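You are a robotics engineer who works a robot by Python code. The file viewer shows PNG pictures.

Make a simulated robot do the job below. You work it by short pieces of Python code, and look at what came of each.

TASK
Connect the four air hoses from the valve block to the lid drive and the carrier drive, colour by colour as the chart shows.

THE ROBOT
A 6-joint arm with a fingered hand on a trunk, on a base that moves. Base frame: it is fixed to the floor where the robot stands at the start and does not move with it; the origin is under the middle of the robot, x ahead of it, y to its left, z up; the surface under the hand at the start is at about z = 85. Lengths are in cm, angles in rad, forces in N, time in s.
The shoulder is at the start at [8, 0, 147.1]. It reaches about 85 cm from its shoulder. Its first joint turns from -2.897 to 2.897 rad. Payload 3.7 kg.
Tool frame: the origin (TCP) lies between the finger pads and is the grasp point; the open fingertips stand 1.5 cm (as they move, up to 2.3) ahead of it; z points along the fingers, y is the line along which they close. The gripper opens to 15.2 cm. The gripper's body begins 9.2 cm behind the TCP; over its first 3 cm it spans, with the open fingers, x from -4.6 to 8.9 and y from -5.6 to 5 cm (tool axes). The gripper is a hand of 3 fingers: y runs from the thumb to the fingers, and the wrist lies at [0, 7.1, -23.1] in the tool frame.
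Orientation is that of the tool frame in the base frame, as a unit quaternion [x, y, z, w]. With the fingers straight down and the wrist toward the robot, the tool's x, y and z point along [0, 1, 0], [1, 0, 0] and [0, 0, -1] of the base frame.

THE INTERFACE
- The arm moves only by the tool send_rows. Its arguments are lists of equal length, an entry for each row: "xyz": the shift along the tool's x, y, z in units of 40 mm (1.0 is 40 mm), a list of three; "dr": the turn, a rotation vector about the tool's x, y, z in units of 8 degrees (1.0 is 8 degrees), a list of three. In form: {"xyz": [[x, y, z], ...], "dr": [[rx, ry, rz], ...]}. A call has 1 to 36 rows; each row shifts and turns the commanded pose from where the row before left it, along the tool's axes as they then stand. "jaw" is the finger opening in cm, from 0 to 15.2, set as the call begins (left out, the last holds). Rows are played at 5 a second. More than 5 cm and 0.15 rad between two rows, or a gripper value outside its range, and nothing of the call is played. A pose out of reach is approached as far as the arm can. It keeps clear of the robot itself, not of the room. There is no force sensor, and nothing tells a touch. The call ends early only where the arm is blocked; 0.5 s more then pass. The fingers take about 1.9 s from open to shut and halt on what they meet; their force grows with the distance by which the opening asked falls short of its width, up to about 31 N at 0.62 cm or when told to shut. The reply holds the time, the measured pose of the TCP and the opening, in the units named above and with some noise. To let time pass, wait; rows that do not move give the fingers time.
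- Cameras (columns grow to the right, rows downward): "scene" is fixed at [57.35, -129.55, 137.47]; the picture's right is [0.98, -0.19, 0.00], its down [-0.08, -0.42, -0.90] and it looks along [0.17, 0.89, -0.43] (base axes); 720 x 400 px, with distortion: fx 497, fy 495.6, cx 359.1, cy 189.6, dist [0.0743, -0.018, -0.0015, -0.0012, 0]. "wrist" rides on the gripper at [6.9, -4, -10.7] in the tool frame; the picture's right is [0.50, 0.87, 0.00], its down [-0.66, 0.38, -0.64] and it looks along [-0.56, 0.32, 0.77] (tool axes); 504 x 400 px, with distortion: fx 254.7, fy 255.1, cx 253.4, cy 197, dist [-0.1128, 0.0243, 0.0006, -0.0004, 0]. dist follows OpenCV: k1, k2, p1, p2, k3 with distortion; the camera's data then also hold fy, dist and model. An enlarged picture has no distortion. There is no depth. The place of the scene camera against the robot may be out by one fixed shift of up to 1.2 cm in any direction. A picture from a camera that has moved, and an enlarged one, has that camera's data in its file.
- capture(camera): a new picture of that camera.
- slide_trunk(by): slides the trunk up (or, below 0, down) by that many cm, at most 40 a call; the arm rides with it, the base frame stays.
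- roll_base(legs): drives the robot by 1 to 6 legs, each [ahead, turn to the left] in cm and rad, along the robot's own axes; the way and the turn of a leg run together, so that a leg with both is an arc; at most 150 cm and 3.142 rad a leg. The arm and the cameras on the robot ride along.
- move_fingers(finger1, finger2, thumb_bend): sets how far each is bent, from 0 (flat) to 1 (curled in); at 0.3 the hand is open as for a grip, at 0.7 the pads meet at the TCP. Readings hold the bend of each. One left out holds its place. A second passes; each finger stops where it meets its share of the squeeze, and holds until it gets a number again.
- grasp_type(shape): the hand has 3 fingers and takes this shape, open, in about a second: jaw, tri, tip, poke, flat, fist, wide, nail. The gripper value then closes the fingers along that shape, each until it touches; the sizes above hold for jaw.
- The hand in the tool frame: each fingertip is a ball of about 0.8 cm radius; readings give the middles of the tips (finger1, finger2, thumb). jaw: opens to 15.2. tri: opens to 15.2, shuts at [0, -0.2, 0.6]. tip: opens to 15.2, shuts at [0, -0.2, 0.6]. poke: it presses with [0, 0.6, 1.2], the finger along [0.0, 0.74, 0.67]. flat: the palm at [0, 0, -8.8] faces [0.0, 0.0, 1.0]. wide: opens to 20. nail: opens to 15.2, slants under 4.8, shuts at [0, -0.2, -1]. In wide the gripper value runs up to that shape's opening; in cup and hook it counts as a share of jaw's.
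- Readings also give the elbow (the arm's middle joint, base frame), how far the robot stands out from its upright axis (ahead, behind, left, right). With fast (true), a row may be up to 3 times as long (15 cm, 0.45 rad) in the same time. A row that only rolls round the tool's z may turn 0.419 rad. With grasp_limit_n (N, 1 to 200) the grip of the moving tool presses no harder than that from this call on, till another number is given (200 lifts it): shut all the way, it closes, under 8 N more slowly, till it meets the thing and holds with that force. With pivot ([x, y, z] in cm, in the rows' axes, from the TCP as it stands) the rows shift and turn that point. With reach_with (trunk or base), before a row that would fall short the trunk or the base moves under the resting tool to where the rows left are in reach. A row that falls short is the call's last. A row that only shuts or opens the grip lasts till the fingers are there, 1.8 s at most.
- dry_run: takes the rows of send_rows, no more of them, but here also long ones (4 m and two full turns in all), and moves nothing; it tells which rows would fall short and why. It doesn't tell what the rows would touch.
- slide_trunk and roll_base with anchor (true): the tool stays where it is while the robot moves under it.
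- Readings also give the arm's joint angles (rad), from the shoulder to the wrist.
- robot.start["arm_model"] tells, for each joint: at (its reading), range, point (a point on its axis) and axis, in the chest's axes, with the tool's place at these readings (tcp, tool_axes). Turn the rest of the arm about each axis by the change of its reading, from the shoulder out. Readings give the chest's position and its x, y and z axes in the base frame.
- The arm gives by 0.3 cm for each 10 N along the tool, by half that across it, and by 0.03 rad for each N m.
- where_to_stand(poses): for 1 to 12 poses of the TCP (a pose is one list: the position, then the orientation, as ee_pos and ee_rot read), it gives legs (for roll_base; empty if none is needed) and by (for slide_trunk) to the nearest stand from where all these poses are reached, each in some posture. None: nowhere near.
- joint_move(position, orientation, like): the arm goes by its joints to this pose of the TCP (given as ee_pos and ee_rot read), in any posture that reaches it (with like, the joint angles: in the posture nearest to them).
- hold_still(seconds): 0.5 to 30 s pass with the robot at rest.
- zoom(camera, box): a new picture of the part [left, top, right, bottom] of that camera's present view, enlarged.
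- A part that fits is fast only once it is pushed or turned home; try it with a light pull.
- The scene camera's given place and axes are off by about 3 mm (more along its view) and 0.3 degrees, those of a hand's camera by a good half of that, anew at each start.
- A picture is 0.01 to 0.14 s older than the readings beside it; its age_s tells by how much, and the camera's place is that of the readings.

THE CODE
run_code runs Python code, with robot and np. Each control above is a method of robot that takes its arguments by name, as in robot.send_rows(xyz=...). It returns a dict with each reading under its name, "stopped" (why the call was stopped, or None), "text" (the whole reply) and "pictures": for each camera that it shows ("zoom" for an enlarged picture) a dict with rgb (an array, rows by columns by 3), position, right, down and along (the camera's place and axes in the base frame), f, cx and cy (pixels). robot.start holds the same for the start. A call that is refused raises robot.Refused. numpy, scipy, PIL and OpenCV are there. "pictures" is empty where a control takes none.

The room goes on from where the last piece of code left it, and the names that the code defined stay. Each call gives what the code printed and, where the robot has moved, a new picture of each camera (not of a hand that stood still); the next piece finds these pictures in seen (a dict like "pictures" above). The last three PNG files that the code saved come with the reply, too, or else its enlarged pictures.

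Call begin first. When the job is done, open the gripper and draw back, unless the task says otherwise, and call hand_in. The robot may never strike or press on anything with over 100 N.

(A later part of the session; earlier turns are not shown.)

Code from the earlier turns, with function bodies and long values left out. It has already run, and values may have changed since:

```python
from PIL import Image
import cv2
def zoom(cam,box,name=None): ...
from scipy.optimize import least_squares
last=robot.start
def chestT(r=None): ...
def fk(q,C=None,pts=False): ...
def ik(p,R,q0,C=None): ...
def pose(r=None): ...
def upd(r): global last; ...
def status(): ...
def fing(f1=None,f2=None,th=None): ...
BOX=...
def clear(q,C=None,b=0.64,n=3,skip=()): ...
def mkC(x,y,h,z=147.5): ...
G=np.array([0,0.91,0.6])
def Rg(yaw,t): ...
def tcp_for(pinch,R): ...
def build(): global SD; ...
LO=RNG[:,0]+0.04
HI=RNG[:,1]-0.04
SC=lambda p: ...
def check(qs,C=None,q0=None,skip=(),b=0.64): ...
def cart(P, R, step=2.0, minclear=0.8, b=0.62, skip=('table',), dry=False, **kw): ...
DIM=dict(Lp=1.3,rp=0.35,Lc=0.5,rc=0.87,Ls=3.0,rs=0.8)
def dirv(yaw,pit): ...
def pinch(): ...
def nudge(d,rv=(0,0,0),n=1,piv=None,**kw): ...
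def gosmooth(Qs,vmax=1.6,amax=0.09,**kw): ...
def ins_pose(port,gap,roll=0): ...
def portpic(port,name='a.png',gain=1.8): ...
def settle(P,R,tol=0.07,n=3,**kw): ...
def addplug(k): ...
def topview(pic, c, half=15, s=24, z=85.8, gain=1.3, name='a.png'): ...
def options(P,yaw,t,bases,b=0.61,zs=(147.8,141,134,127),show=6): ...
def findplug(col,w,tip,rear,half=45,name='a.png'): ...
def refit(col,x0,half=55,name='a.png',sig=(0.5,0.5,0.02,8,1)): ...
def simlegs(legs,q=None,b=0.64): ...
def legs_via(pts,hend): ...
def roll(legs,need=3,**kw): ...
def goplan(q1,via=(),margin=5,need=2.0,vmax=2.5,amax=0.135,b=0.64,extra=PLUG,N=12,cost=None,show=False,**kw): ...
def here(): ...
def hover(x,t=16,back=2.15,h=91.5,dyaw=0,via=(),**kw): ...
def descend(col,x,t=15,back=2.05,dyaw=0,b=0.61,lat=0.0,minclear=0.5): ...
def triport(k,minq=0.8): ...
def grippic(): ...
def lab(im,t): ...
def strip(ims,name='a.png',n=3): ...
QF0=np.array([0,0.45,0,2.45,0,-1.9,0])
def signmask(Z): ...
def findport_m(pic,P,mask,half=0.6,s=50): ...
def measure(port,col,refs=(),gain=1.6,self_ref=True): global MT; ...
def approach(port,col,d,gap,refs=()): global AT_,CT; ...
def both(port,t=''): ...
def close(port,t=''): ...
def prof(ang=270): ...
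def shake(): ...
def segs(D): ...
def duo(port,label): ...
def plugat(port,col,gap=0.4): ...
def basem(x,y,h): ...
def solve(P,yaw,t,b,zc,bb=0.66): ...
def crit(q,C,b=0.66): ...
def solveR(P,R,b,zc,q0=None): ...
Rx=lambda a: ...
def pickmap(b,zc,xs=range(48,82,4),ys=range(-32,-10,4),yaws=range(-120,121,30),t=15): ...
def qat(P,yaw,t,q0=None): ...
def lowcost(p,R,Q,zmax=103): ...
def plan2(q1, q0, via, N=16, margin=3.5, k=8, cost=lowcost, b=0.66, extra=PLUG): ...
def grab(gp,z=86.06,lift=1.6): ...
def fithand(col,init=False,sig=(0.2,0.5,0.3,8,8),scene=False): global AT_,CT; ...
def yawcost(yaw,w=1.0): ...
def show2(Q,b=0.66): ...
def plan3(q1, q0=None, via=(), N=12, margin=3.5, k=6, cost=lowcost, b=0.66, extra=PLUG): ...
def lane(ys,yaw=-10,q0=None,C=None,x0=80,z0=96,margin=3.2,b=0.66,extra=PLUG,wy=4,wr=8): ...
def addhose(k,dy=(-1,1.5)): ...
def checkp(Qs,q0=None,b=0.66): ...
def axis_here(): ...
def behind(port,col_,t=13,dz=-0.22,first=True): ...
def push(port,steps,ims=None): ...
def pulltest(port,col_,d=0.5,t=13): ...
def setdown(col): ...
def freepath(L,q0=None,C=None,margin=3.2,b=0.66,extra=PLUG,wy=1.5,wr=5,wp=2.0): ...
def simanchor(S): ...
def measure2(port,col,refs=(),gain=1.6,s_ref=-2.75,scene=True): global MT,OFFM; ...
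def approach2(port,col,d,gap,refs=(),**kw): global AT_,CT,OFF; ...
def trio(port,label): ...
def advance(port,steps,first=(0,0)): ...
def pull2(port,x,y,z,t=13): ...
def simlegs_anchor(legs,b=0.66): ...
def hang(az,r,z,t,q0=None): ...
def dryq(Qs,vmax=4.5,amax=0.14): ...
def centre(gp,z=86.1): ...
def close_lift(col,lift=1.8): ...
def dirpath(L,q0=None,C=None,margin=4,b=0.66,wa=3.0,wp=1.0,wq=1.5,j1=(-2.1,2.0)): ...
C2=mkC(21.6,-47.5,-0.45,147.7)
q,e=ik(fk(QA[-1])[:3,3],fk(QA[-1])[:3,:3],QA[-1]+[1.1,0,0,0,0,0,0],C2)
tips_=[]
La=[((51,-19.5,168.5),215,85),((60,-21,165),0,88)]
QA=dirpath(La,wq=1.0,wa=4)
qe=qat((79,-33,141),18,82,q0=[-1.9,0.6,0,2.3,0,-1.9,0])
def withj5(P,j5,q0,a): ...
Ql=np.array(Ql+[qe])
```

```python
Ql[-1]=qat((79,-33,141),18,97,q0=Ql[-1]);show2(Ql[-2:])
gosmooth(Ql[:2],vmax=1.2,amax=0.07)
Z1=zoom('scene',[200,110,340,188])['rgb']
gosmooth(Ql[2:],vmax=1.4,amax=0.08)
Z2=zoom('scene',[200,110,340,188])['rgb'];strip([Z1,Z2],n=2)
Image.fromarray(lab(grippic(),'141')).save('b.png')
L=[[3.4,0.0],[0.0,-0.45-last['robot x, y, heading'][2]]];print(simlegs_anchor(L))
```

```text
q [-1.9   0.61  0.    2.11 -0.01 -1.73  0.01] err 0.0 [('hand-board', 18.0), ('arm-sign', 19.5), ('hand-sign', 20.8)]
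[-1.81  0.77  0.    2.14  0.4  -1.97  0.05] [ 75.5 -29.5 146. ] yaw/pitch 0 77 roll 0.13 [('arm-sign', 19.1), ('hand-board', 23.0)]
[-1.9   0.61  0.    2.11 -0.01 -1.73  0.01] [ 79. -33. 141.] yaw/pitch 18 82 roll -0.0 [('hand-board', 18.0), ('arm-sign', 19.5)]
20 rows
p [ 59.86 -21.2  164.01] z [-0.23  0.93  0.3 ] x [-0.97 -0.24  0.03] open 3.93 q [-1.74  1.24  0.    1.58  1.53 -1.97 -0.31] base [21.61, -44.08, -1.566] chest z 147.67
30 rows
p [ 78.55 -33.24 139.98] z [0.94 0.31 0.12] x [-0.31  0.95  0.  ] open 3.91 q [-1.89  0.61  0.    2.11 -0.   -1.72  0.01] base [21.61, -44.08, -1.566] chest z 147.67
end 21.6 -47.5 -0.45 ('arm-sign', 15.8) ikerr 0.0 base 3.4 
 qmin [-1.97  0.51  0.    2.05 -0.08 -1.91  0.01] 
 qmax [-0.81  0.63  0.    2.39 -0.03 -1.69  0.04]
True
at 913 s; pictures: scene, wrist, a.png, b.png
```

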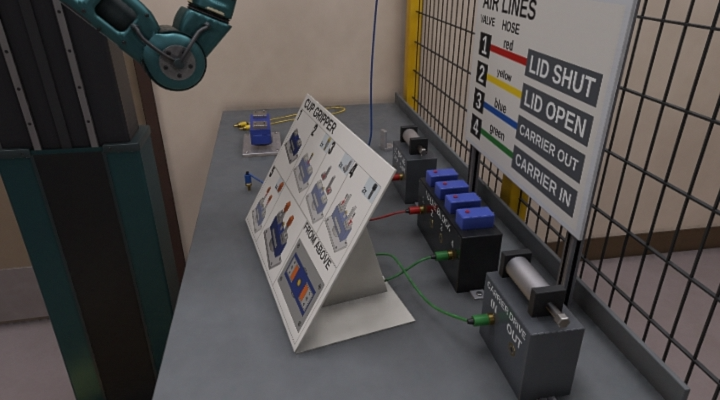

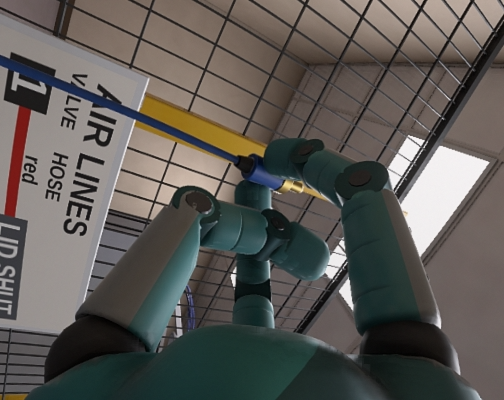

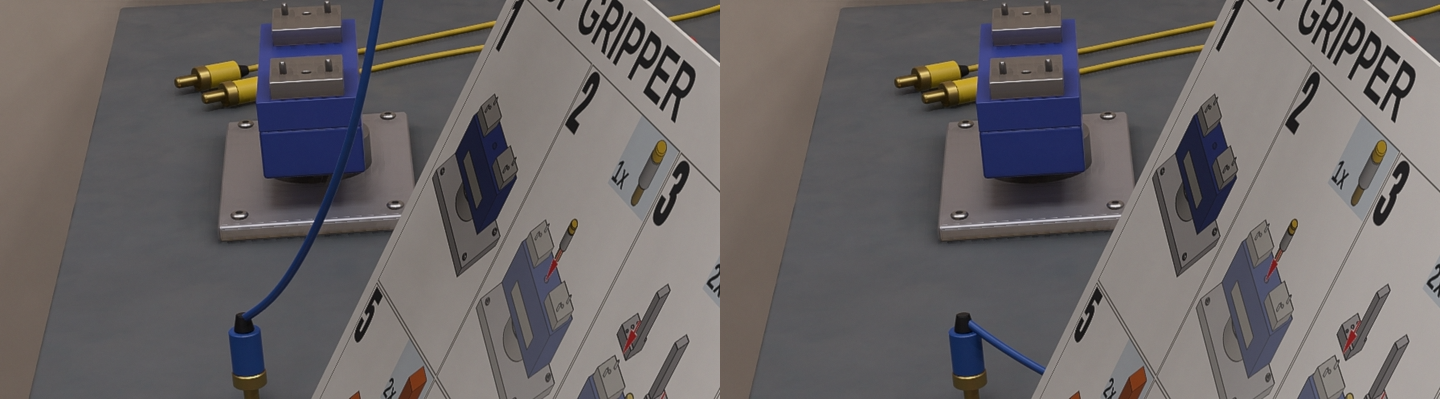

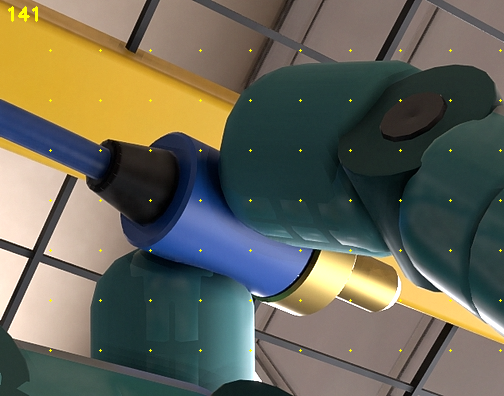

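```python
p0=pinch();upd(robot.roll_base(legs=L,anchor=True));status();print(pinch()-p0,last['stopped'],last['text'][-40:])
BOX['hoseg']=((70,81.3),(-79,-50),(85,92.5));build()
Qc=freepath([((81,-44,131),8),((82,-55,121),-5),((83,-66,114),-18),((83,-76,108),-28),((82,-83,103),-28),((80.5,-86,99),-22)],margin=4,wy=2,wr=4,wp=0.7);show2(Qc);checkp(Qc)
```

```text
p [ 78.37 -33.14 139.97] z [0.94 0.31 0.12] x [-0.31  0.95  0.  ] open 3.91 q [-0.83  0.51  0.    2.4  -0.05 -1.92  0.01] base [21.42, -47.61, -0.455] chest z 147.72
[-0.18  0.1  -0.01] None .4395, 0.8983, 0.0], [0.0001, 0.0, 1.0]]
[-0.63  0.4   0.    2.33 -0.08 -1.98  0.03] [ 81. -44. 131.] yaw/pitch 7 68 roll -0.02 [('hand-sign', 13.7), ('hand-board', 14.6)]
[-0.42  0.35  0.    2.14 -0.06 -1.98  0.05] [ 82. -55. 121.] yaw/pitch -6 54 roll -0.02 [('hand-sign', 7.1), ('hand-board', 13.6)]
[-0.26  0.46  0.    1.8  -0.08 -1.98  0.2 ] [ 83.3 -66.  114.4] yaw/pitch -25 41 roll -0.01 [('hand-sign', 3.4), ('arm-sign', 10.2)]
[-0.1   0.81  0.    1.06  0.01 -1.98  0.48] [ 83.4 -76.  108.1] yaw/pitch -47 19 roll -0.04 [('hand-sign', 3.5), ('hand-carc', 7.2)]
[ 0.07  0.93  0.    0.63  0.02 -1.73  0.14] [ 82.1 -83.1 103.2] yaw/pitch -38 15 roll -0.0 [('hand-sign', 3.7), ('hand-carc', 4.1)]
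[ 0.12  0.88  0.    0.56 -0.04 -1.54  0.03] [ 80.5 -86.   99. ] yaw/pitch -33 20 roll -0.04 [('hand-sign', 3.7), ('hand-car', 4.2)]
plug min 3.3 min clear [('hand-sign', 1.7), ('hand-carc', 3.9), ('hand-car', 4.2), ('arm-sign', 5.4), ('hand-hoseg', 7.6)]
at 924 s; pictures: scene, wrist
```

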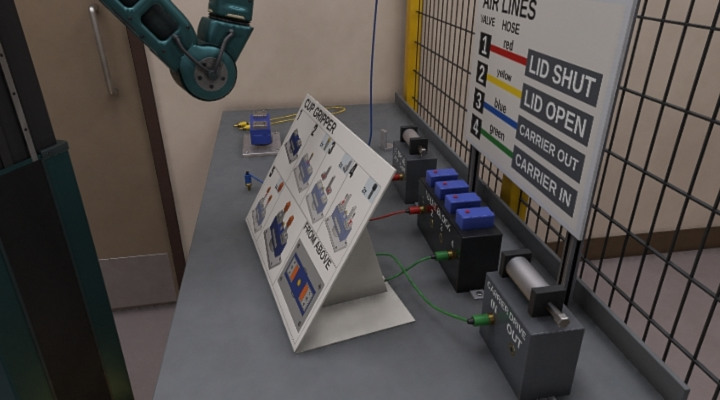

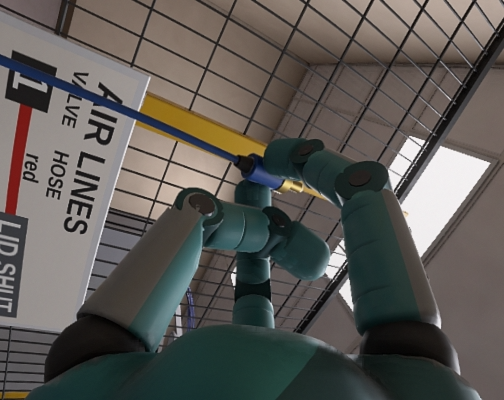

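```python
Qc=freepath([((81,-44,131),8),((82,-55,122),-5),((83.5,-63,118),-15),((84.5,-69,115),-22),((85,-74,112),-28),((84.5,-79,108),-28),((83,-83,104),-28),((81,-86,100),-22)],margin=4.5,wy=2,wr=4,wp=0.7);show2(Qc);checkp(Qc)
x0,y0,h0=last['robot x, y, heading']
for s in (12,14,15,16,17):
    C=mkC(x0+s*np.cos(h0),y0+s*np.sin(h0),h0,147.75);row=[]
    for P_,yw,t in (((80.3,-84.5,90.4),0,9),((81.4,-84.5,91.0),6,13),((83.4,-84.5,90.4),0,12)):
        R=Rg(yw,t);q,e=ik(tcp_for(P_,R),R,[0.1,0.6,0,0.9,-0.3,-1.8,-0.6],C);row.append((float(round(e,2)),float(q[3].round(2)),float(q[5].round(2)),clear(q,C,0.66,1,('table','car'))[0]))
    print(s,round(basem(x0+s*np.cos(h0),y0+s*np.sin(h0),h0),1),*row)
```

```text
[-0.63  0.4   0.    2.33 -0.08 -1.98  0.03] [ 81. -44. 131.] yaw/pitch 7 68 roll -0.02 [('hand-sign', 13.7), ('hand-board', 14.6)]
[-0.42  0.35  0.    2.16 -0.07 -1.98  0.05] [ 82. -55. 122.] yaw/pitch -6 55 roll -0.02 [('hand-sign', 7.7), ('hand-board', 13.6)]
[-0.27  0.43  0.    1.94 -0.05 -1.98  0.07] [ 83.5 -63.  118. ] yaw/pitch -16 47 roll -0.01 [('hand-sign', 5.6), ('hand-board', 11.9)]
[-0.17  0.53  0.    1.72 -0.03 -1.98  0.09] [ 84.5 -69.  115. ] yaw/pitch -22 40 roll -0.0 [('hand-sign', 4.4), ('hand-board', 10.7)]
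[-0.12  0.68  0.    1.41 -0.04 -1.98  0.23] [ 85.2 -74.  112.1] yaw/pitch -33 31 roll -0.01 [('hand-sign', 4.1), ('hand-post', 9.3)]
[ 0.01  0.96  0.    0.79  0.01 -1.93  0.03] [ 84.5 -79.  108.3] yaw/pitch -28 14 roll 0.0 [('hand-sign', 4.1), ('hand-carc', 7.1)]
[ 0.07  1.    0.    0.55  0.02 -1.73  0.11] [ 82.9 -83.1 104.4] yaw/pitch -37 15 roll 0.0 [('hand-sign', 4.2), ('hand-carc', 4.3)]
[ 0.11  0.93  0.    0.51 -0.03 -1.56  0.12] [ 80.6 -86.  100. ] yaw/pitch -38 18 roll -0.04 [('hand-sign', 4.2), ('hand-carc', 4.4)]
plug min 3.4 min clear [('hand-sign', 3.7), ('hand-carc', 3.8), ('hand-car', 4.6), ('arm-sign', 5.7), ('hand-hoseg', 8.5)]
12 4.9 (0.54, 0.24, -1.58, ('hand-hoseg', 1.6)) (0.0, 0.32, -1.57, ('hand-hoseg', 2.0)) (1.41, 0.24, -1.52, ('hand-plugci', 1.9))
14 3.3 (0.0, 0.58, -1.77, ('hand-hoseg', 1.7)) (0.0, 0.72, -1.76, ('hand-hoseg', 2.0)) (0.25, 0.24, -1.55, ('hand-plugci', 2.2))
15 2.4 (0.0, 0.71, -1.84, ('hand-hoseg', 1.7)) (0.0, 0.82, -1.81, ('hand-hoseg', 2.0)) (0.0, 0.49, -1.69, ('hand-plugci', 2.2))
16 1.5 (0.0, 0.82, -1.88, ('hand-hoseg', 1.7)) (0.0, 0.91, -1.85, ('hand-hoseg', 2.0)) (0.0, 0.65, -1.77, ('hand-plugci', 2.2))
17 0.6 (0.0, 0.91, -1.92, ('hand-hoseg', 1.7)) (0.0, 0.99, -1.88, ('hand-hoseg', 2.0)) (0.0, 0.77, -1.82, ('hand-plugci', 2.2))
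at 924 s; pictures: none, as the robot has not moved
```

```python
gosmooth(Qc,vmax=1.5,amax=0.08)
i1=lab(grippic(),'100');Z=zoom('scene',[320,160,560,360]);strip([i1,cv2.resize(Z['rgb'],(713,396))]);print(last['fingertips'])
h=last['robot x, y, heading'][2];print(simlegs_anchor([[0.0,-0.32-h],[8.0,0.0]]))
```

```text
52 rows
p [ 79.65 -85.49  99.95] z [ 0.4  -0.37 -0.84] x [ 0.63  0.78 -0.04] open 3.92 q [ 0.11  0.94  0.    0.47 -0.03 -1.54  0.12] base [21.42, -47.61, -0.455] chest z 147.72
[[1.43, 0.88, 0.73], [-0.98, 0.6, 0.61], [0.05, 2.85, -4.08]]
end 29.0 -50.1 -0.32 ('hand-carc', 1.6) ikerr 4.74 base 8.7 
 qmin [ 0.19  1.01  0.    0.03 -0.03 -1.47  0.08] 
 qmax [ 0.3   1.13  0.    0.33 -0.03 -1.33  0.11]
False
at 936 s; pictures: scene, wrist, a.png
```

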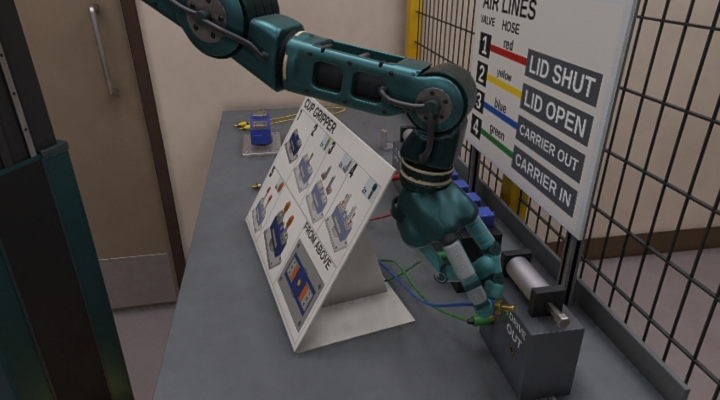

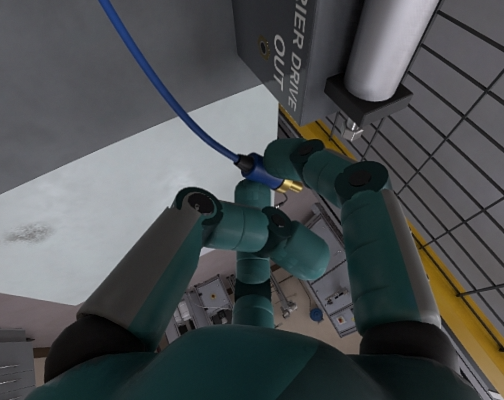

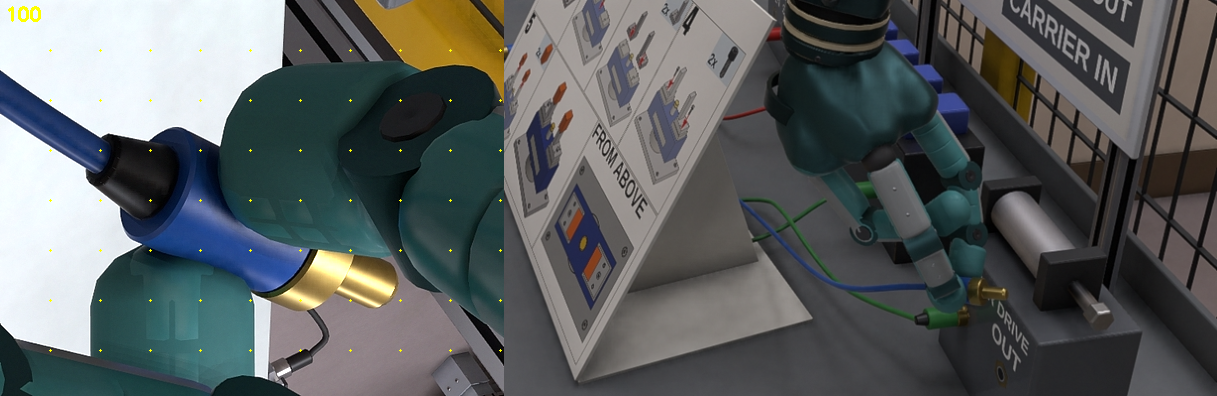

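```python
L=[[5.0,0.0],[0.0,-0.265-h],[3.0,0.0]];assert simlegs_anchor(L)
p0=pinch();upd(robot.roll_base(legs=L,anchor=True));status();print(pinch()-p0,last['text'][-30:])
xh=fithand('blue')
Q=freepath([((80.5,-85.5,97),-20),((80,-85,95),-5)],margin=3,wy=5,wr=6,wp=1);show2(Q);checkp(Q)
```

```text
end 28.8 -50.6 -0.265 ('hand-sign', 4.2) ikerr 0.0 base 8.4 
 qmin [ 0.11  0.58  0.    0.8  -0.03 -1.91  0.05] 
 qmax [ 0.36  0.79  0.    1.2  -0.03 -1.72  0.11]
p [ 79.62 -85.57  99.91] z [ 0.41 -0.37 -0.84] x [ 0.63  0.78 -0.04] open 3.92 q [ 0.36  0.56  0.    1.23 -0.04 -1.91  0.04] base [28.69, -50.73, -0.263] chest z 147.63
[-0.03 -0.08 -0.03] 0001], [-0.0009, 0.0001, 1.0]]
in hand [-0.14  2.13  1.52 96.6  13.93] 169
tips [[1.43, 0.88, 0.73], [-0.98, 0.6, 0.61]]
[ 0.41  0.57  0.    1.11 -0.06 -1.83 -0.29] [ 80.3 -85.5  97.1] yaw/pitch -22 16 roll -0.01 [('hand-sign', 2.7), ('hand-car', 3.7)]
[ 0.43  0.65  0.    0.92 -0.13 -1.75 -0.61] [ 79.8 -85.   95. ] yaw/pitch -6 12 roll -0.01 [('hand-sign', 2.8), ('hand-hoseg', 4.3)]
plug min 2.2 min clear [('hand-sign', 2.6), ('hand-car', 3.7), ('hand-hoseg', 4.3), ('hand-carc', 4.4), ('hand-plugci', 5.2)]
at 940 s; pictures: scene, wrist, a.png
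```

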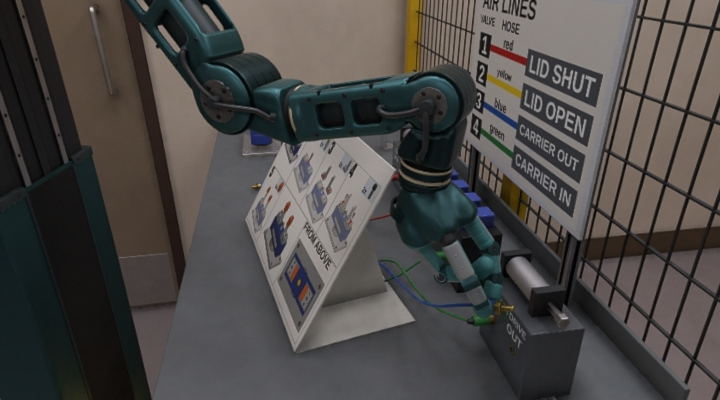

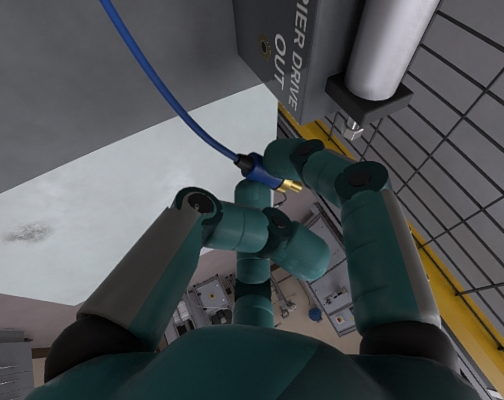

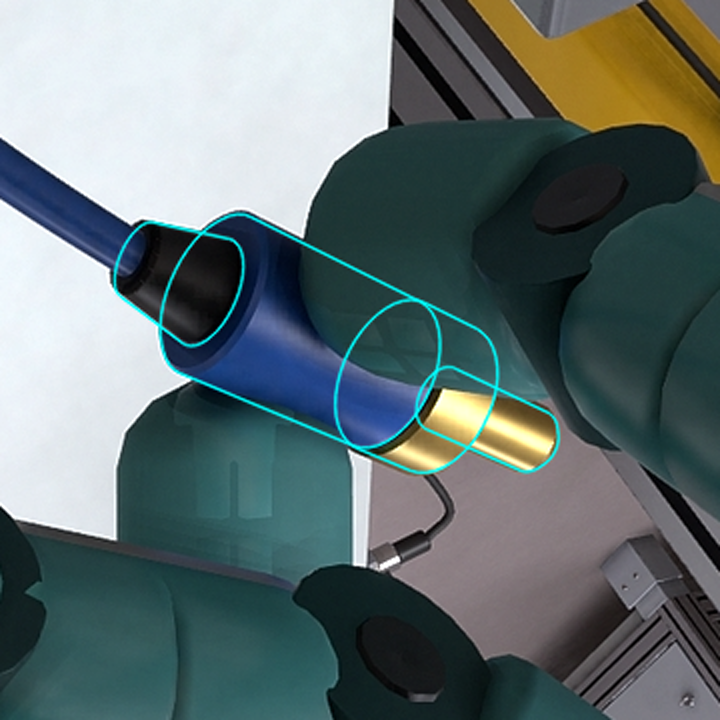

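```python
gosmooth(Q,vmax=1.0,amax=0.07)
L=[[4.8,0.0]];assert simlegs_anchor(L);upd(robot.roll_base(legs=L,anchor=True))
OFF=np.array([0.0,0.4,0.28])
p_,R_=ins_pose('co',1.4);P1=p_+R_@G-OFF+[0,0,0.5];print(P1)
cart(P1,R_,step=0.8,b=0.66,minclear=1.2,skip=('table','hoseg'))
L=[[3.3,0.0]];assert simlegs_anchor(L);upd(robot.roll_base(legs=L,anchor=True));status()
d,xf=measure2('co','blue')
```

```text
15 rows
p [ 78.69 -84.99  95.22] z [ 0.45 -0.05 -0.89] x [ 0.11  0.99 -0.01] open 3.92 q [ 0.43  0.64  0.    0.92 -0.13 -1.75 -0.6 ] base [28.69, -50.73, -0.263] chest z 147.66
end 33.3 -52.0 -0.263 ('hand-sign', 2.8) ikerr 0.0 base 5.4 
 qmin [ 0.45  0.49  0.    1.07 -0.14 -1.88 -0.65] 
 qmax [ 0.47  0.57  0.    1.21 -0.14 -1.82 -0.62]
[ 81.2  -84.62  91.48]
cart: worst ('hand-car', 2.6) ikerr 0.0 q [ 0.39  0.75  0.    0.61 -0.31 -1.68 -0.75]
  pinch [ 80.97 -84.61  91.59] ang err [-0.02 -0.02 -0.05]
end 36.9 -52.6 -0.26 ('hand-hoseg', 2.4) ikerr 0.0 base 3.3 
 qmin [ 0.41  0.58  0.    0.79 -0.33 -1.82 -0.83] 
 qmax [ 0.42  0.65  0.    0.93 -0.32 -1.77 -0.79]
p [ 79.9  -84.72  91.85] z [ 0.24  0.03 -0.97] x [-0.11  0.99 -0.  ] open 3.91 q [ 0.42  0.58  0.    0.94 -0.33 -1.83 -0.83] base [36.71, -52.82, -0.264] chest z 147.72
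  self [ 0.   -0.32 -0.24] visible 0.53 q 0.89
cam off [-0.01  0.32  0.23] cost 0.6 194 190 | yaw,pitch [-0.15  1.08] 
TIP - PORT [-1.68  0.2   0.53] | in tool [0.14 2.18 1.49] [-0.11  0.97  0.22] wrist only [0.17 2.16 1.43] pinch [ 80.92 -84.61  91.49] j4 0.939
at 948 s; pictures: scene, wrist, a.png
```

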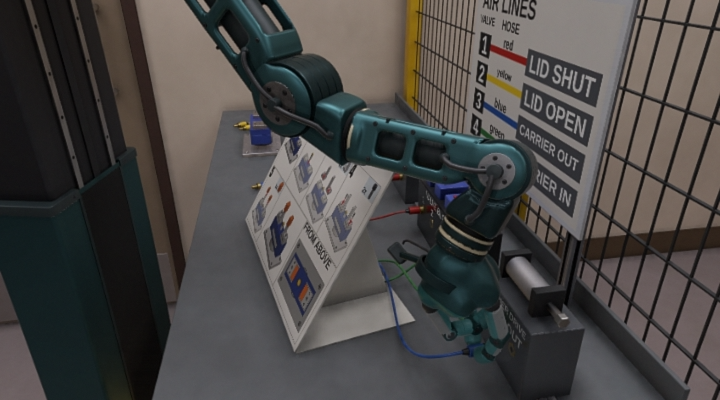

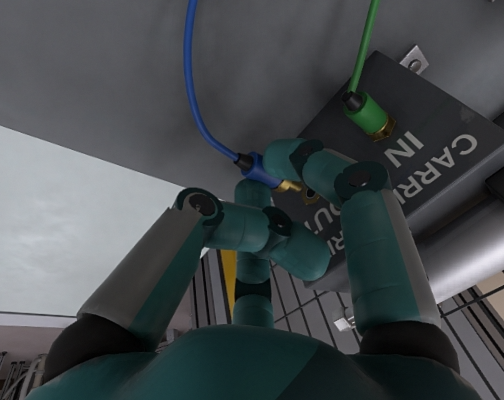

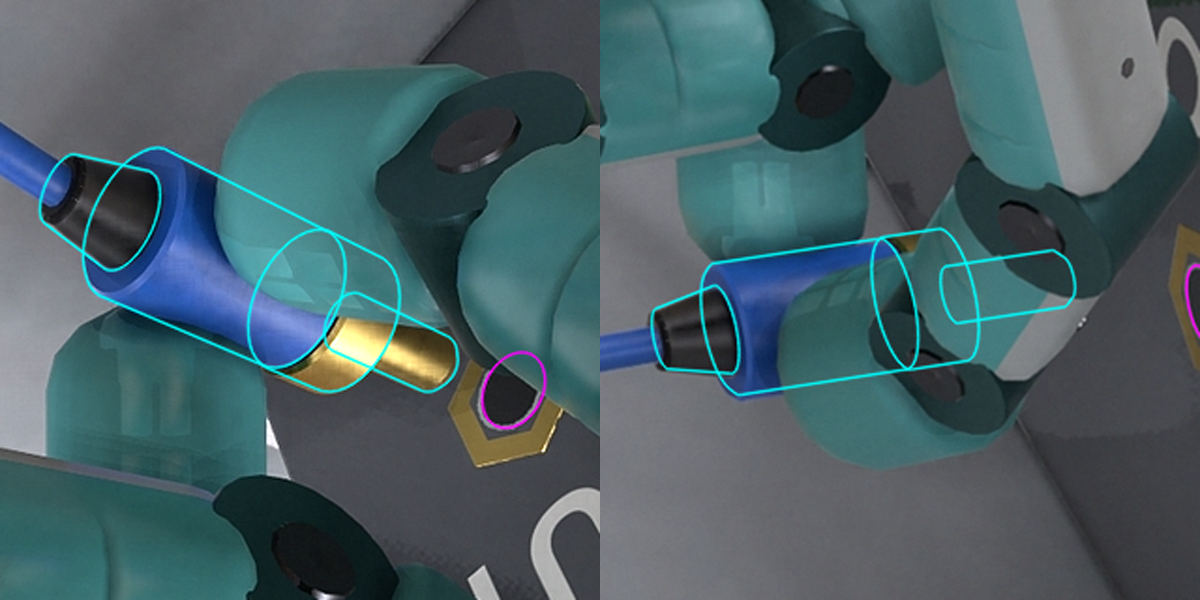

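```python
BZ=np.array([0,0,0.13])
d,xf=approach2('co','blue',d-BZ,0.7)
CT,AT_=MT;nudge((0,0,0),(0,-1.0,-1.5),n=1,piv=CT+AT_*DIM['Lp'])
d,xf=approach2('co','blue',d-BZ,0.2);print(clear(np.array(last['joint angles']),None,0.66,3),last['chest position'])
```

```text
self [ 0.   -0.42 -0.22] visible 0.4 q 0.95
cam off [0.04 0.39 0.17] cost 1.0 191 187 | yaw,pitch [0.41 1.88] 
TIP - PORT [-0.64 -0.02  0.12] | in tool [-0.06  2.1   1.58] [-0.1   0.97  0.21] wrist only [-0.03  2.09  1.52] pinch [ 81.95 -84.72  91.22] j4 0.838
  self [ 0.   -0.42 -0.16] visible 0.43 q 0.95
cam off [0.04 0.39 0.11] cost 0.6 187 190 | yaw,pitch [-0.55  3.09] 
TIP - PORT [-0.26  0.08  0.12] | in tool [0.03 2.08 1.5 ] [-0.09  0.97  0.21] wrist only [0.05 2.08 1.47] pinch [ 82.36 -84.63  91.17] j4 0.853
[('hand-car', 1.7), ('hand-hoseg', 2.5), ('hand-plugci', 2.8)] [36.59, -52.73, 147.77]
at 950 s; pictures: scene, wrist, a.png
```

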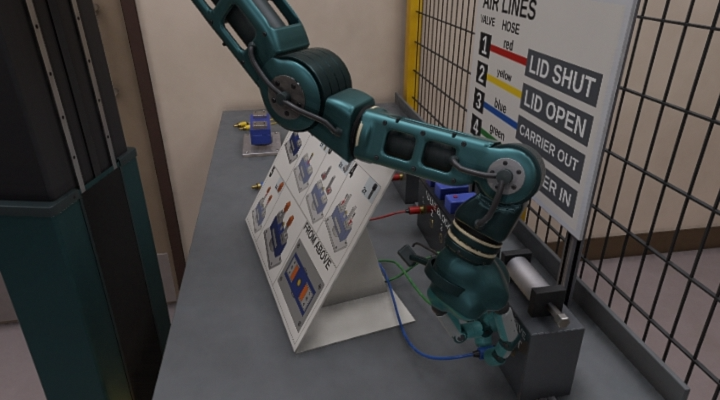

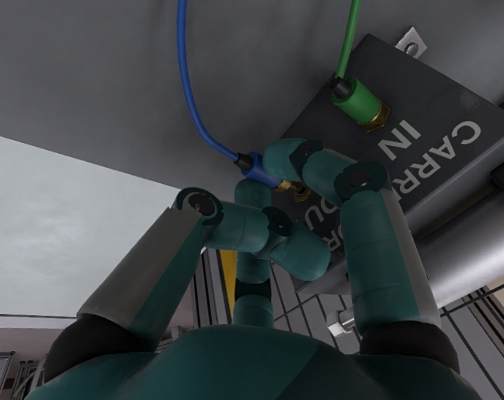

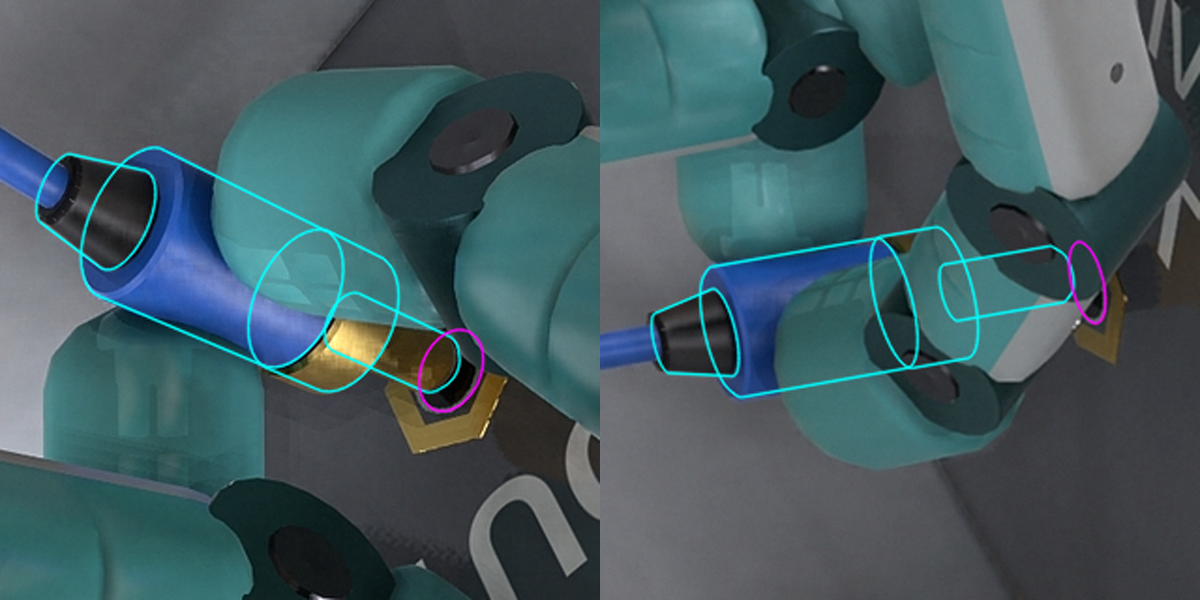

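```python
advance('co',(0.55,),(-0.08,0.02))
```

```text
adv 0.55 [ 82.84 -84.7   91.14] [[1.3, 0.8, 0.77], [-0.98, 0.6, 0.61]] [36.5, -52.68, 147.68] [('hand-car', 1.2)]
at 951 s; pictures: scene, wrist, a.png
```

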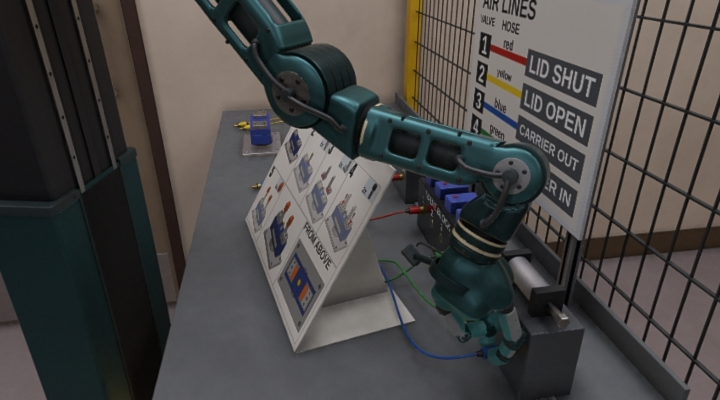

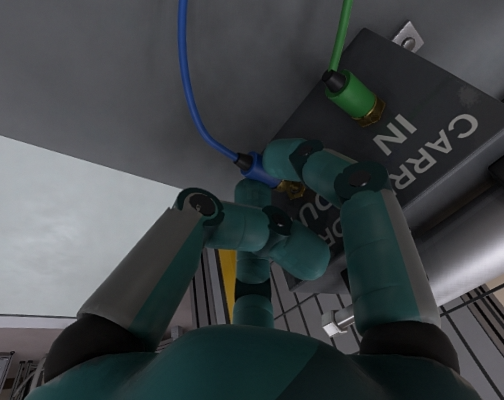

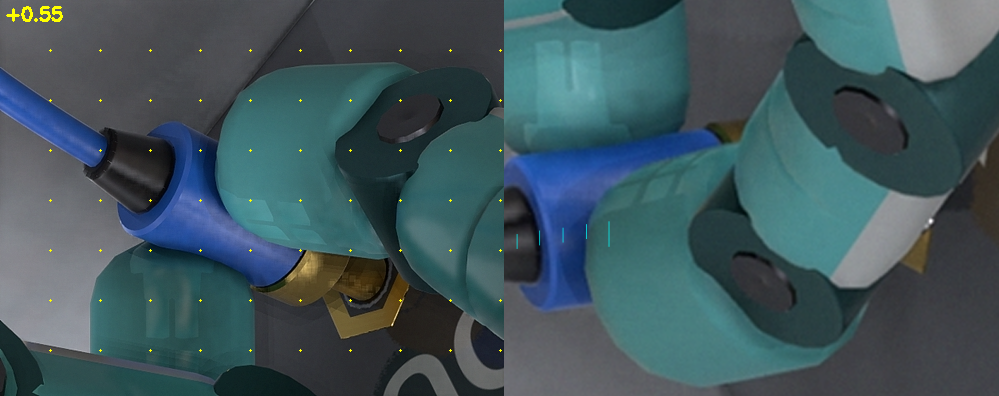

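```python
advance('co',(0.45,0.4),(0,0.02))
```

```text
adv 0.45 [ 83.2  -84.89  91.28] [[1.3, 0.8, 0.77], [-0.98, 0.6, 0.61]] [36.43, -52.54, 147.74] [('hand-car', 1.0)]
adv 0.4 [ 83.4  -84.72  91.18] [[1.3, 0.8, 0.77], [-0.98, 0.6, 0.61]] [36.38, -52.55, 147.74] [('hand-car', 0.7)]
at 952 s; pictures: scene, wrist, a.png
```

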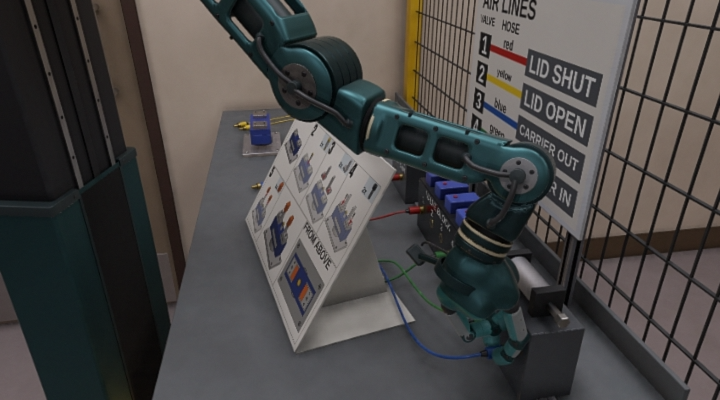

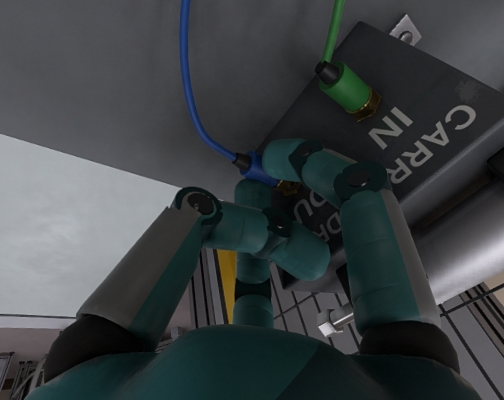

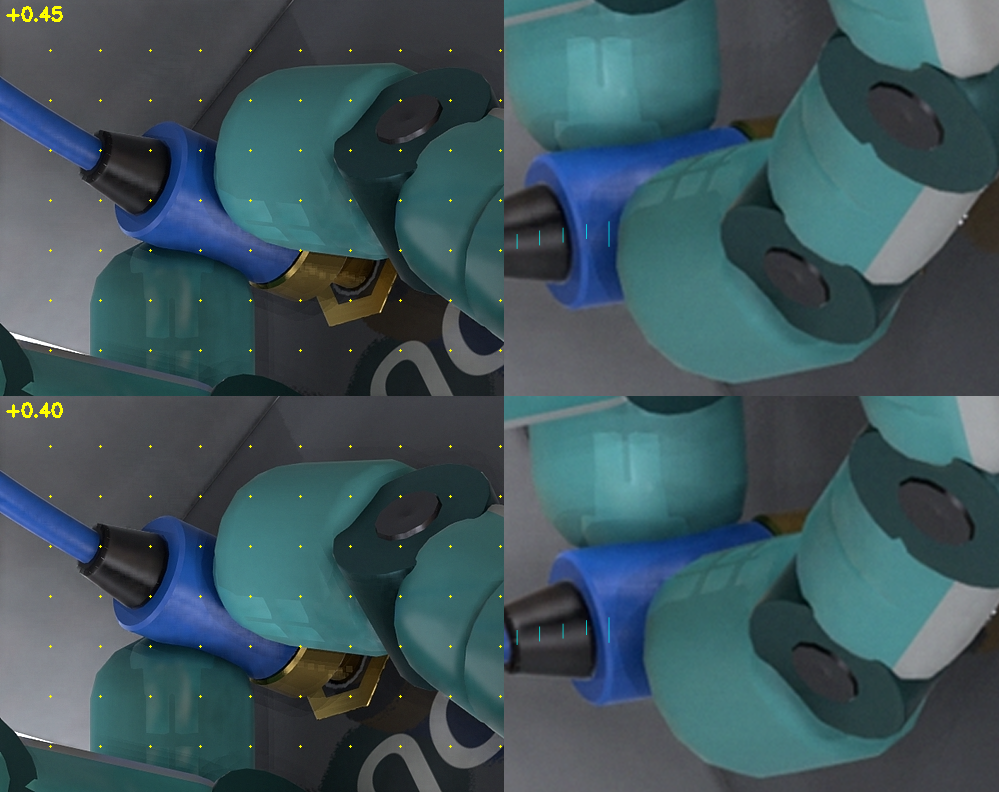

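```python
nudge((0.2,0,0),n=1);print(pinch(),last['chest position'])
nudge((-0.45,0,0),n=2);pp,R_=pose();COL=pp+R_@np.array([0.02,2.05,1.5]);print('collar',COL,last['chest position'])
fing(0.64,0.66,None);nudge((-0.7,0,0),n=2);fing(0.625,0.625,None)
xp,im=plugat('co','blue');Image.fromarray(im).save('b.png')
SK=('table','plugco','hoseg')
Pb=(81.25,COL[1],90.33)
cart(Pb,Rg(0,12),step=0.6,b=0.63,skip=SK,minclear=0.4);settle(Pb,Rg(0,12),0.1,3);i1=trio('co','behind')
fing(0.71,0.71,None);strip([i1,trio('co','0.71')],n=1);print(pinch(),last['chest position'])
```

```text
[ 83.46 -84.78  91.27] [36.36, -52.62, 147.76]
collar [ 84.78 -84.64  90.71] [36.56, -52.57, 147.71]
[0.64, 0.66, 1.0] [[1.77, 1.05, 0.67], [-1.41, 0.82, 0.58], [-0.01, 2.95, -4.0]] 3.83
[0.62, 0.62, 0.99] [[1.96, 1.16, 0.65], [-1.93, 1.24, 0.54], [-0.01, 2.95, -4.0]] 3.86
plug [ 84.74 -84.55  90.61   1.28   3.92] 217 rear [ 82.   -84.61  90.42]
cart: worst ('hand-car', 1.6) ikerr 0.0 q [ 0.4   0.64  0.    0.77 -0.3  -1.79 -0.68]
  pinch [ 81.28 -84.66  90.27] ang err [-0.47  0.18 -0.21]
  settled [ 81.28 -84.66  90.27]
[0.7, 0.69, 1.0] [[0.79, 0.52, 0.63], [-0.82, 0.51, 0.62], [-0.01, 2.86, -4.13]] 3.9
[ 81.31 -84.66  90.24] [36.54, -52.73, 147.73]
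at 959 s; pictures: scene, wrist, b.png, a.png
```

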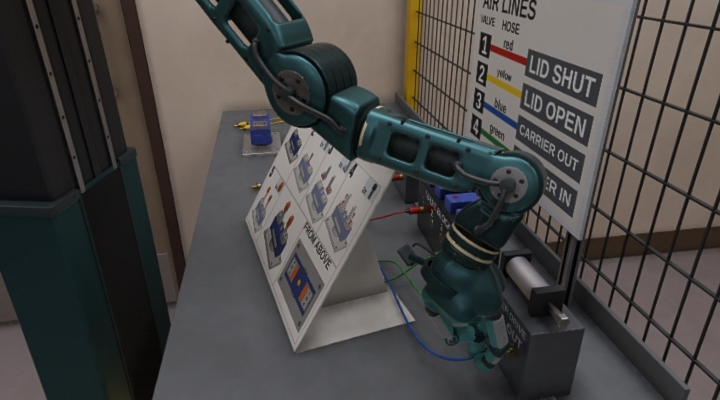

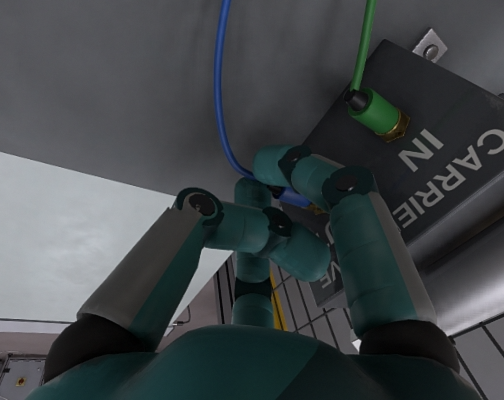

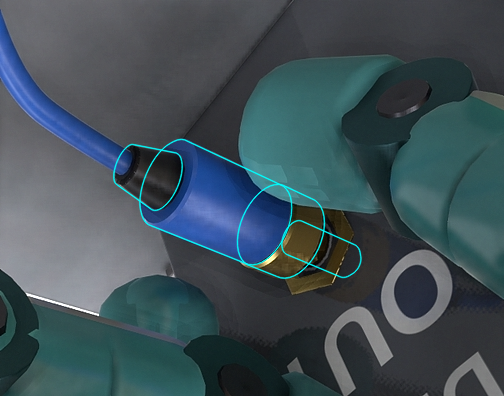

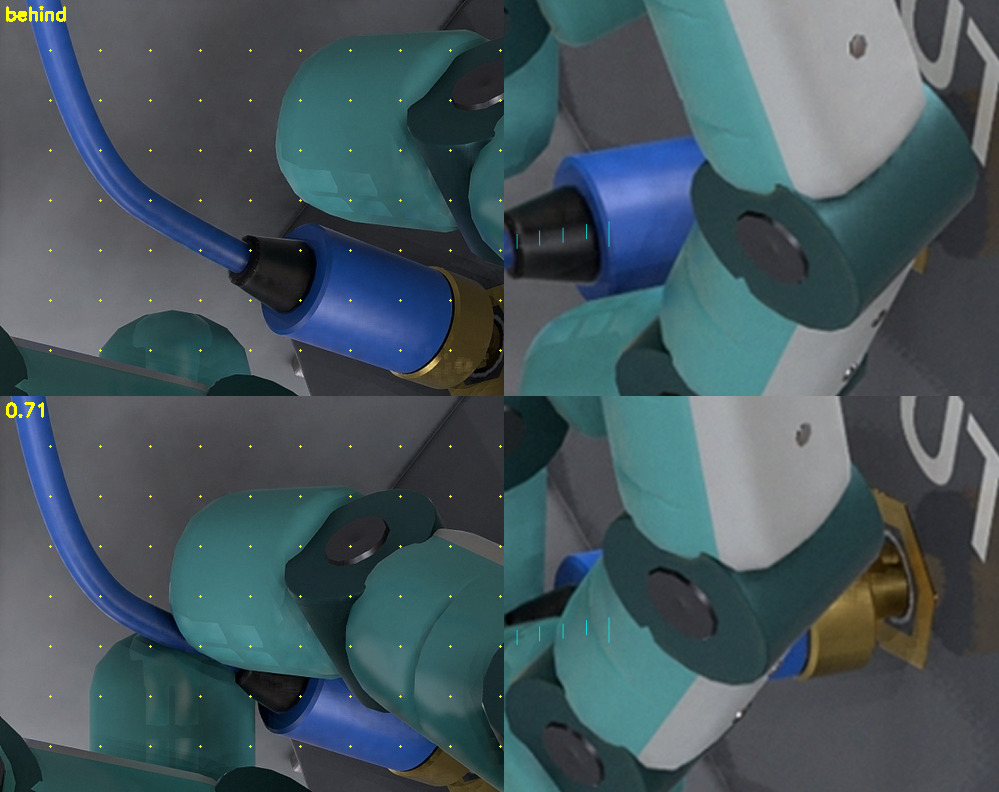

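```python
nudge((0,0.08,0.03));push('co',(0.8,0.45,0.4));
```

```text
push 0.8 [ 81.35 -84.58  90.33] [[0.79, 0.52, 0.63], [-0.81, 0.51, 0.75]] [36.46, -52.65, 147.73] j4 0.709
push 0.45 [ 81.59 -84.51  90.22] [[0.79, 0.52, 0.63], [-0.76, 0.51, 0.69]] [36.18, -52.57, 147.8] j4 0.677
push 0.4 [ 81.96 -84.6   90.24] [[0.79, 0.52, 0.63], [-0.76, 0.51, 0.69]] [36.17, -52.56, 147.8] j4 0.634
at 961 s; pictures: scene, wrist, a.png
```

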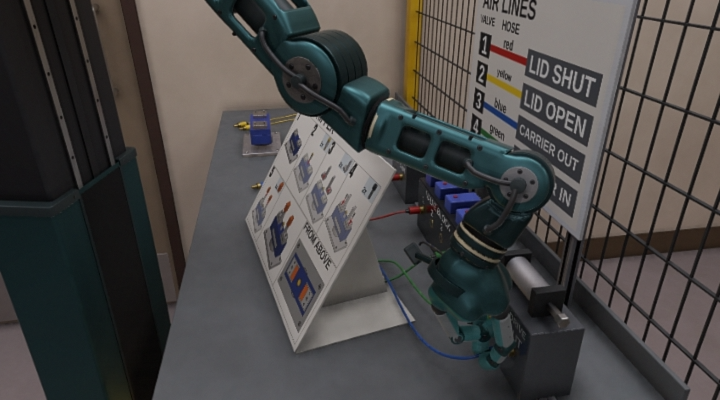

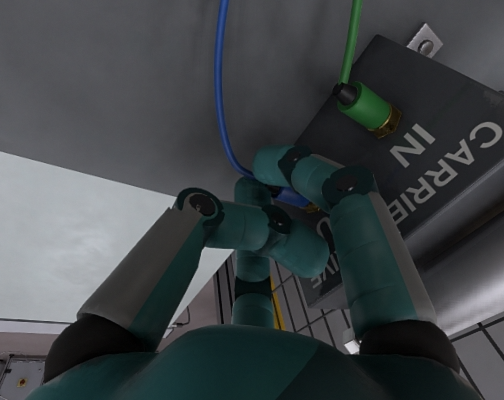

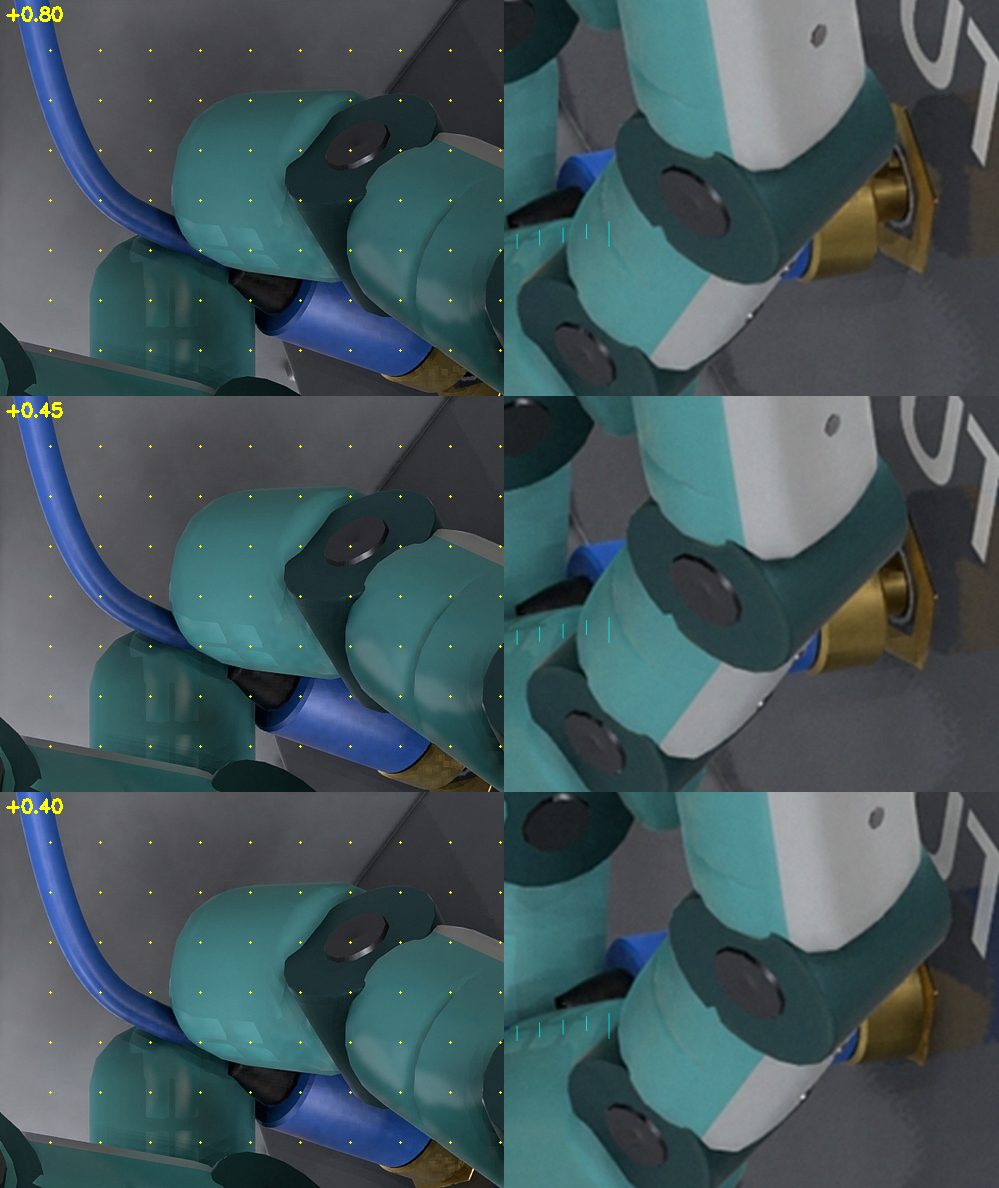

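```python
nudge((-1.0,0,0.1),n=3);print(pinch(),last['chest position'])
fing(0.635,0.635,None);yb=-84.58
def pull2(port,x,y,z,t=13):
    sk=('table','plug'+port,'hose'+port,'hoseg')
    cart((x,y,z),Rg(0,t),step=0.6,b=0.635,skip=sk,minclear=0.3)
    nudge((0,0,0),grasp_limit_n=7);fing(0.68,0.68,None);c0=np.array(last['chest position']);p0=pinch()
    nudge((-0.45,0,0),n=3);print('pull: pinch moved',pinch()-p0,'chest',np.array(last['chest position'])-c0);im=trio(port,'pull')
    fing(0.635,0.635,None);nudge((0,0,0.5),n=1,grasp_limit_n=200);return im
i1=pull2('co',83.15,yb,90.6)
cart((82.0,yb,93.6),Rg(0,15),step=0.7,b=0.635,skip=SK,minclear=0.5);fing(0.66,0.66,None)
strip([i1,trio('co','clear')],n=1);addplug('co');addhose('co',(-1,2));build()
qf=QF0.copy();qf[0]=0.55
Q=plan2(qf,None,(np.array([0.6,0.6,0,1.2,-0.2,-1.95,-0.5]),),N=14,margin=4,cost=None,extra=None);show2(Q[::2]);check(Q[1:],b=0.66,skip=('table',))
```

```text
[ 81.94 -84.71  90.66] [36.45, -52.75, 147.77]
[0.63, 0.63, 1.0] [[1.88, 1.08, 0.58], [-1.89, 1.08, 0.55], [0.04, 2.86, -3.96]] 3.81
cart: worst ('hand-car', 0.8) ikerr 0.0 q [ 0.38  0.71  0.    0.65 -0.28 -1.74 -0.64]
  pinch [ 83.13 -84.39  90.58] ang err [ 0.22 -0.58  0.19]
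[0.66, 0.64, 1.0] [[1.39, 0.77, 0.62], [-1.56, 0.87, 0.66], [0.01, 2.87, -3.94]] 3.83
pull: pinch moved [-0.49  0.09 -0.2 ] chest [ 0.03 -0.03  0.  ]
[0.63, 0.62, 1.0] [[1.78, 1.1, 0.7], [-1.83, 1.18, 0.73], [-0.02, 3.03, -3.9]] 3.9
cart: worst ('hand-car', 1.5) ikerr 0.0 q [ 0.41  0.59  0.    0.99 -0.28 -1.92 -0.72]
  pinch [ 81.95 -84.59  93.53] ang err [ 0.15 -0.06  0.1 ]
[0.66, 0.66, 1.0] [[1.36, 0.76, 0.64], [-1.42, 0.76, 0.61], [0.01, 2.92, -3.95]] 3.74
[ 0.41  0.58  0.    1.   -0.29 -1.92 -0.72] [ 81.8 -84.6  93.5] yaw/pitch 0 0 roll -0.0 [('hand-plugco', 1.3), ('hand-hoseco', 2.1)]
[ 0.46  0.55  0.    1.18 -0.32 -1.96 -0.62] [ 81.  -89.1  96.9] yaw/pitch -9 4 roll -0.13 [('hand-car', 3.3), ('hand-carc', 4.7)]
[ 0.49  0.53  0.    1.38 -0.31 -1.97 -0.52] [ 82.  -93.1 102.2] yaw/pitch -15 14 roll -0.23 [('hand-carc', 3.9), ('arm-sign', 6.4)]
[ 0.5   0.51  0.    1.57 -0.25 -1.96 -0.42] [ 84.  -95.3 108.6] yaw/pitch -18 26 roll -0.26 [('hand-carc', 7.5), ('arm-sign', 7.8)]
[ 0.51  0.5   0.    1.77 -0.2  -1.94 -0.33] [ 84.9 -96.5 115.6] yaw/pitch -21 39 roll -0.25 [('arm-sign', 9.2), ('hand-sign', 11.6)]
[ 0.52  0.48  0.    1.96 -0.14 -1.93 -0.24] [ 84.7 -96.6 122.9] yaw/pitch -24 52 roll -0.2 [('arm-sign', 10.6), ('hand-sign', 14.0)]
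[ 0.53  0.47  0.    2.16 -0.08 -1.92 -0.14] [ 83.5 -95.8 130. ] yaw/pitch -28 64 roll -0.13 [('arm-sign', 10.8), ('hand-post', 15.2)]
[ 0.54  0.46  0.    2.35 -0.03 -1.91 -0.05] [ 81.3 -93.8 136.9] yaw/pitch -35 77 roll -0.05 [('arm-sign', 11.0), ('hand-post', 15.9)]
min clear [('hand-plugco', 2.0), ('hand-car', 2.7), ('hand-hoseco', 2.8), ('hand-carc', 3.8), ('arm-sign', 3.9)]
at 972 s; pictures: scene, wrist, a.png
```

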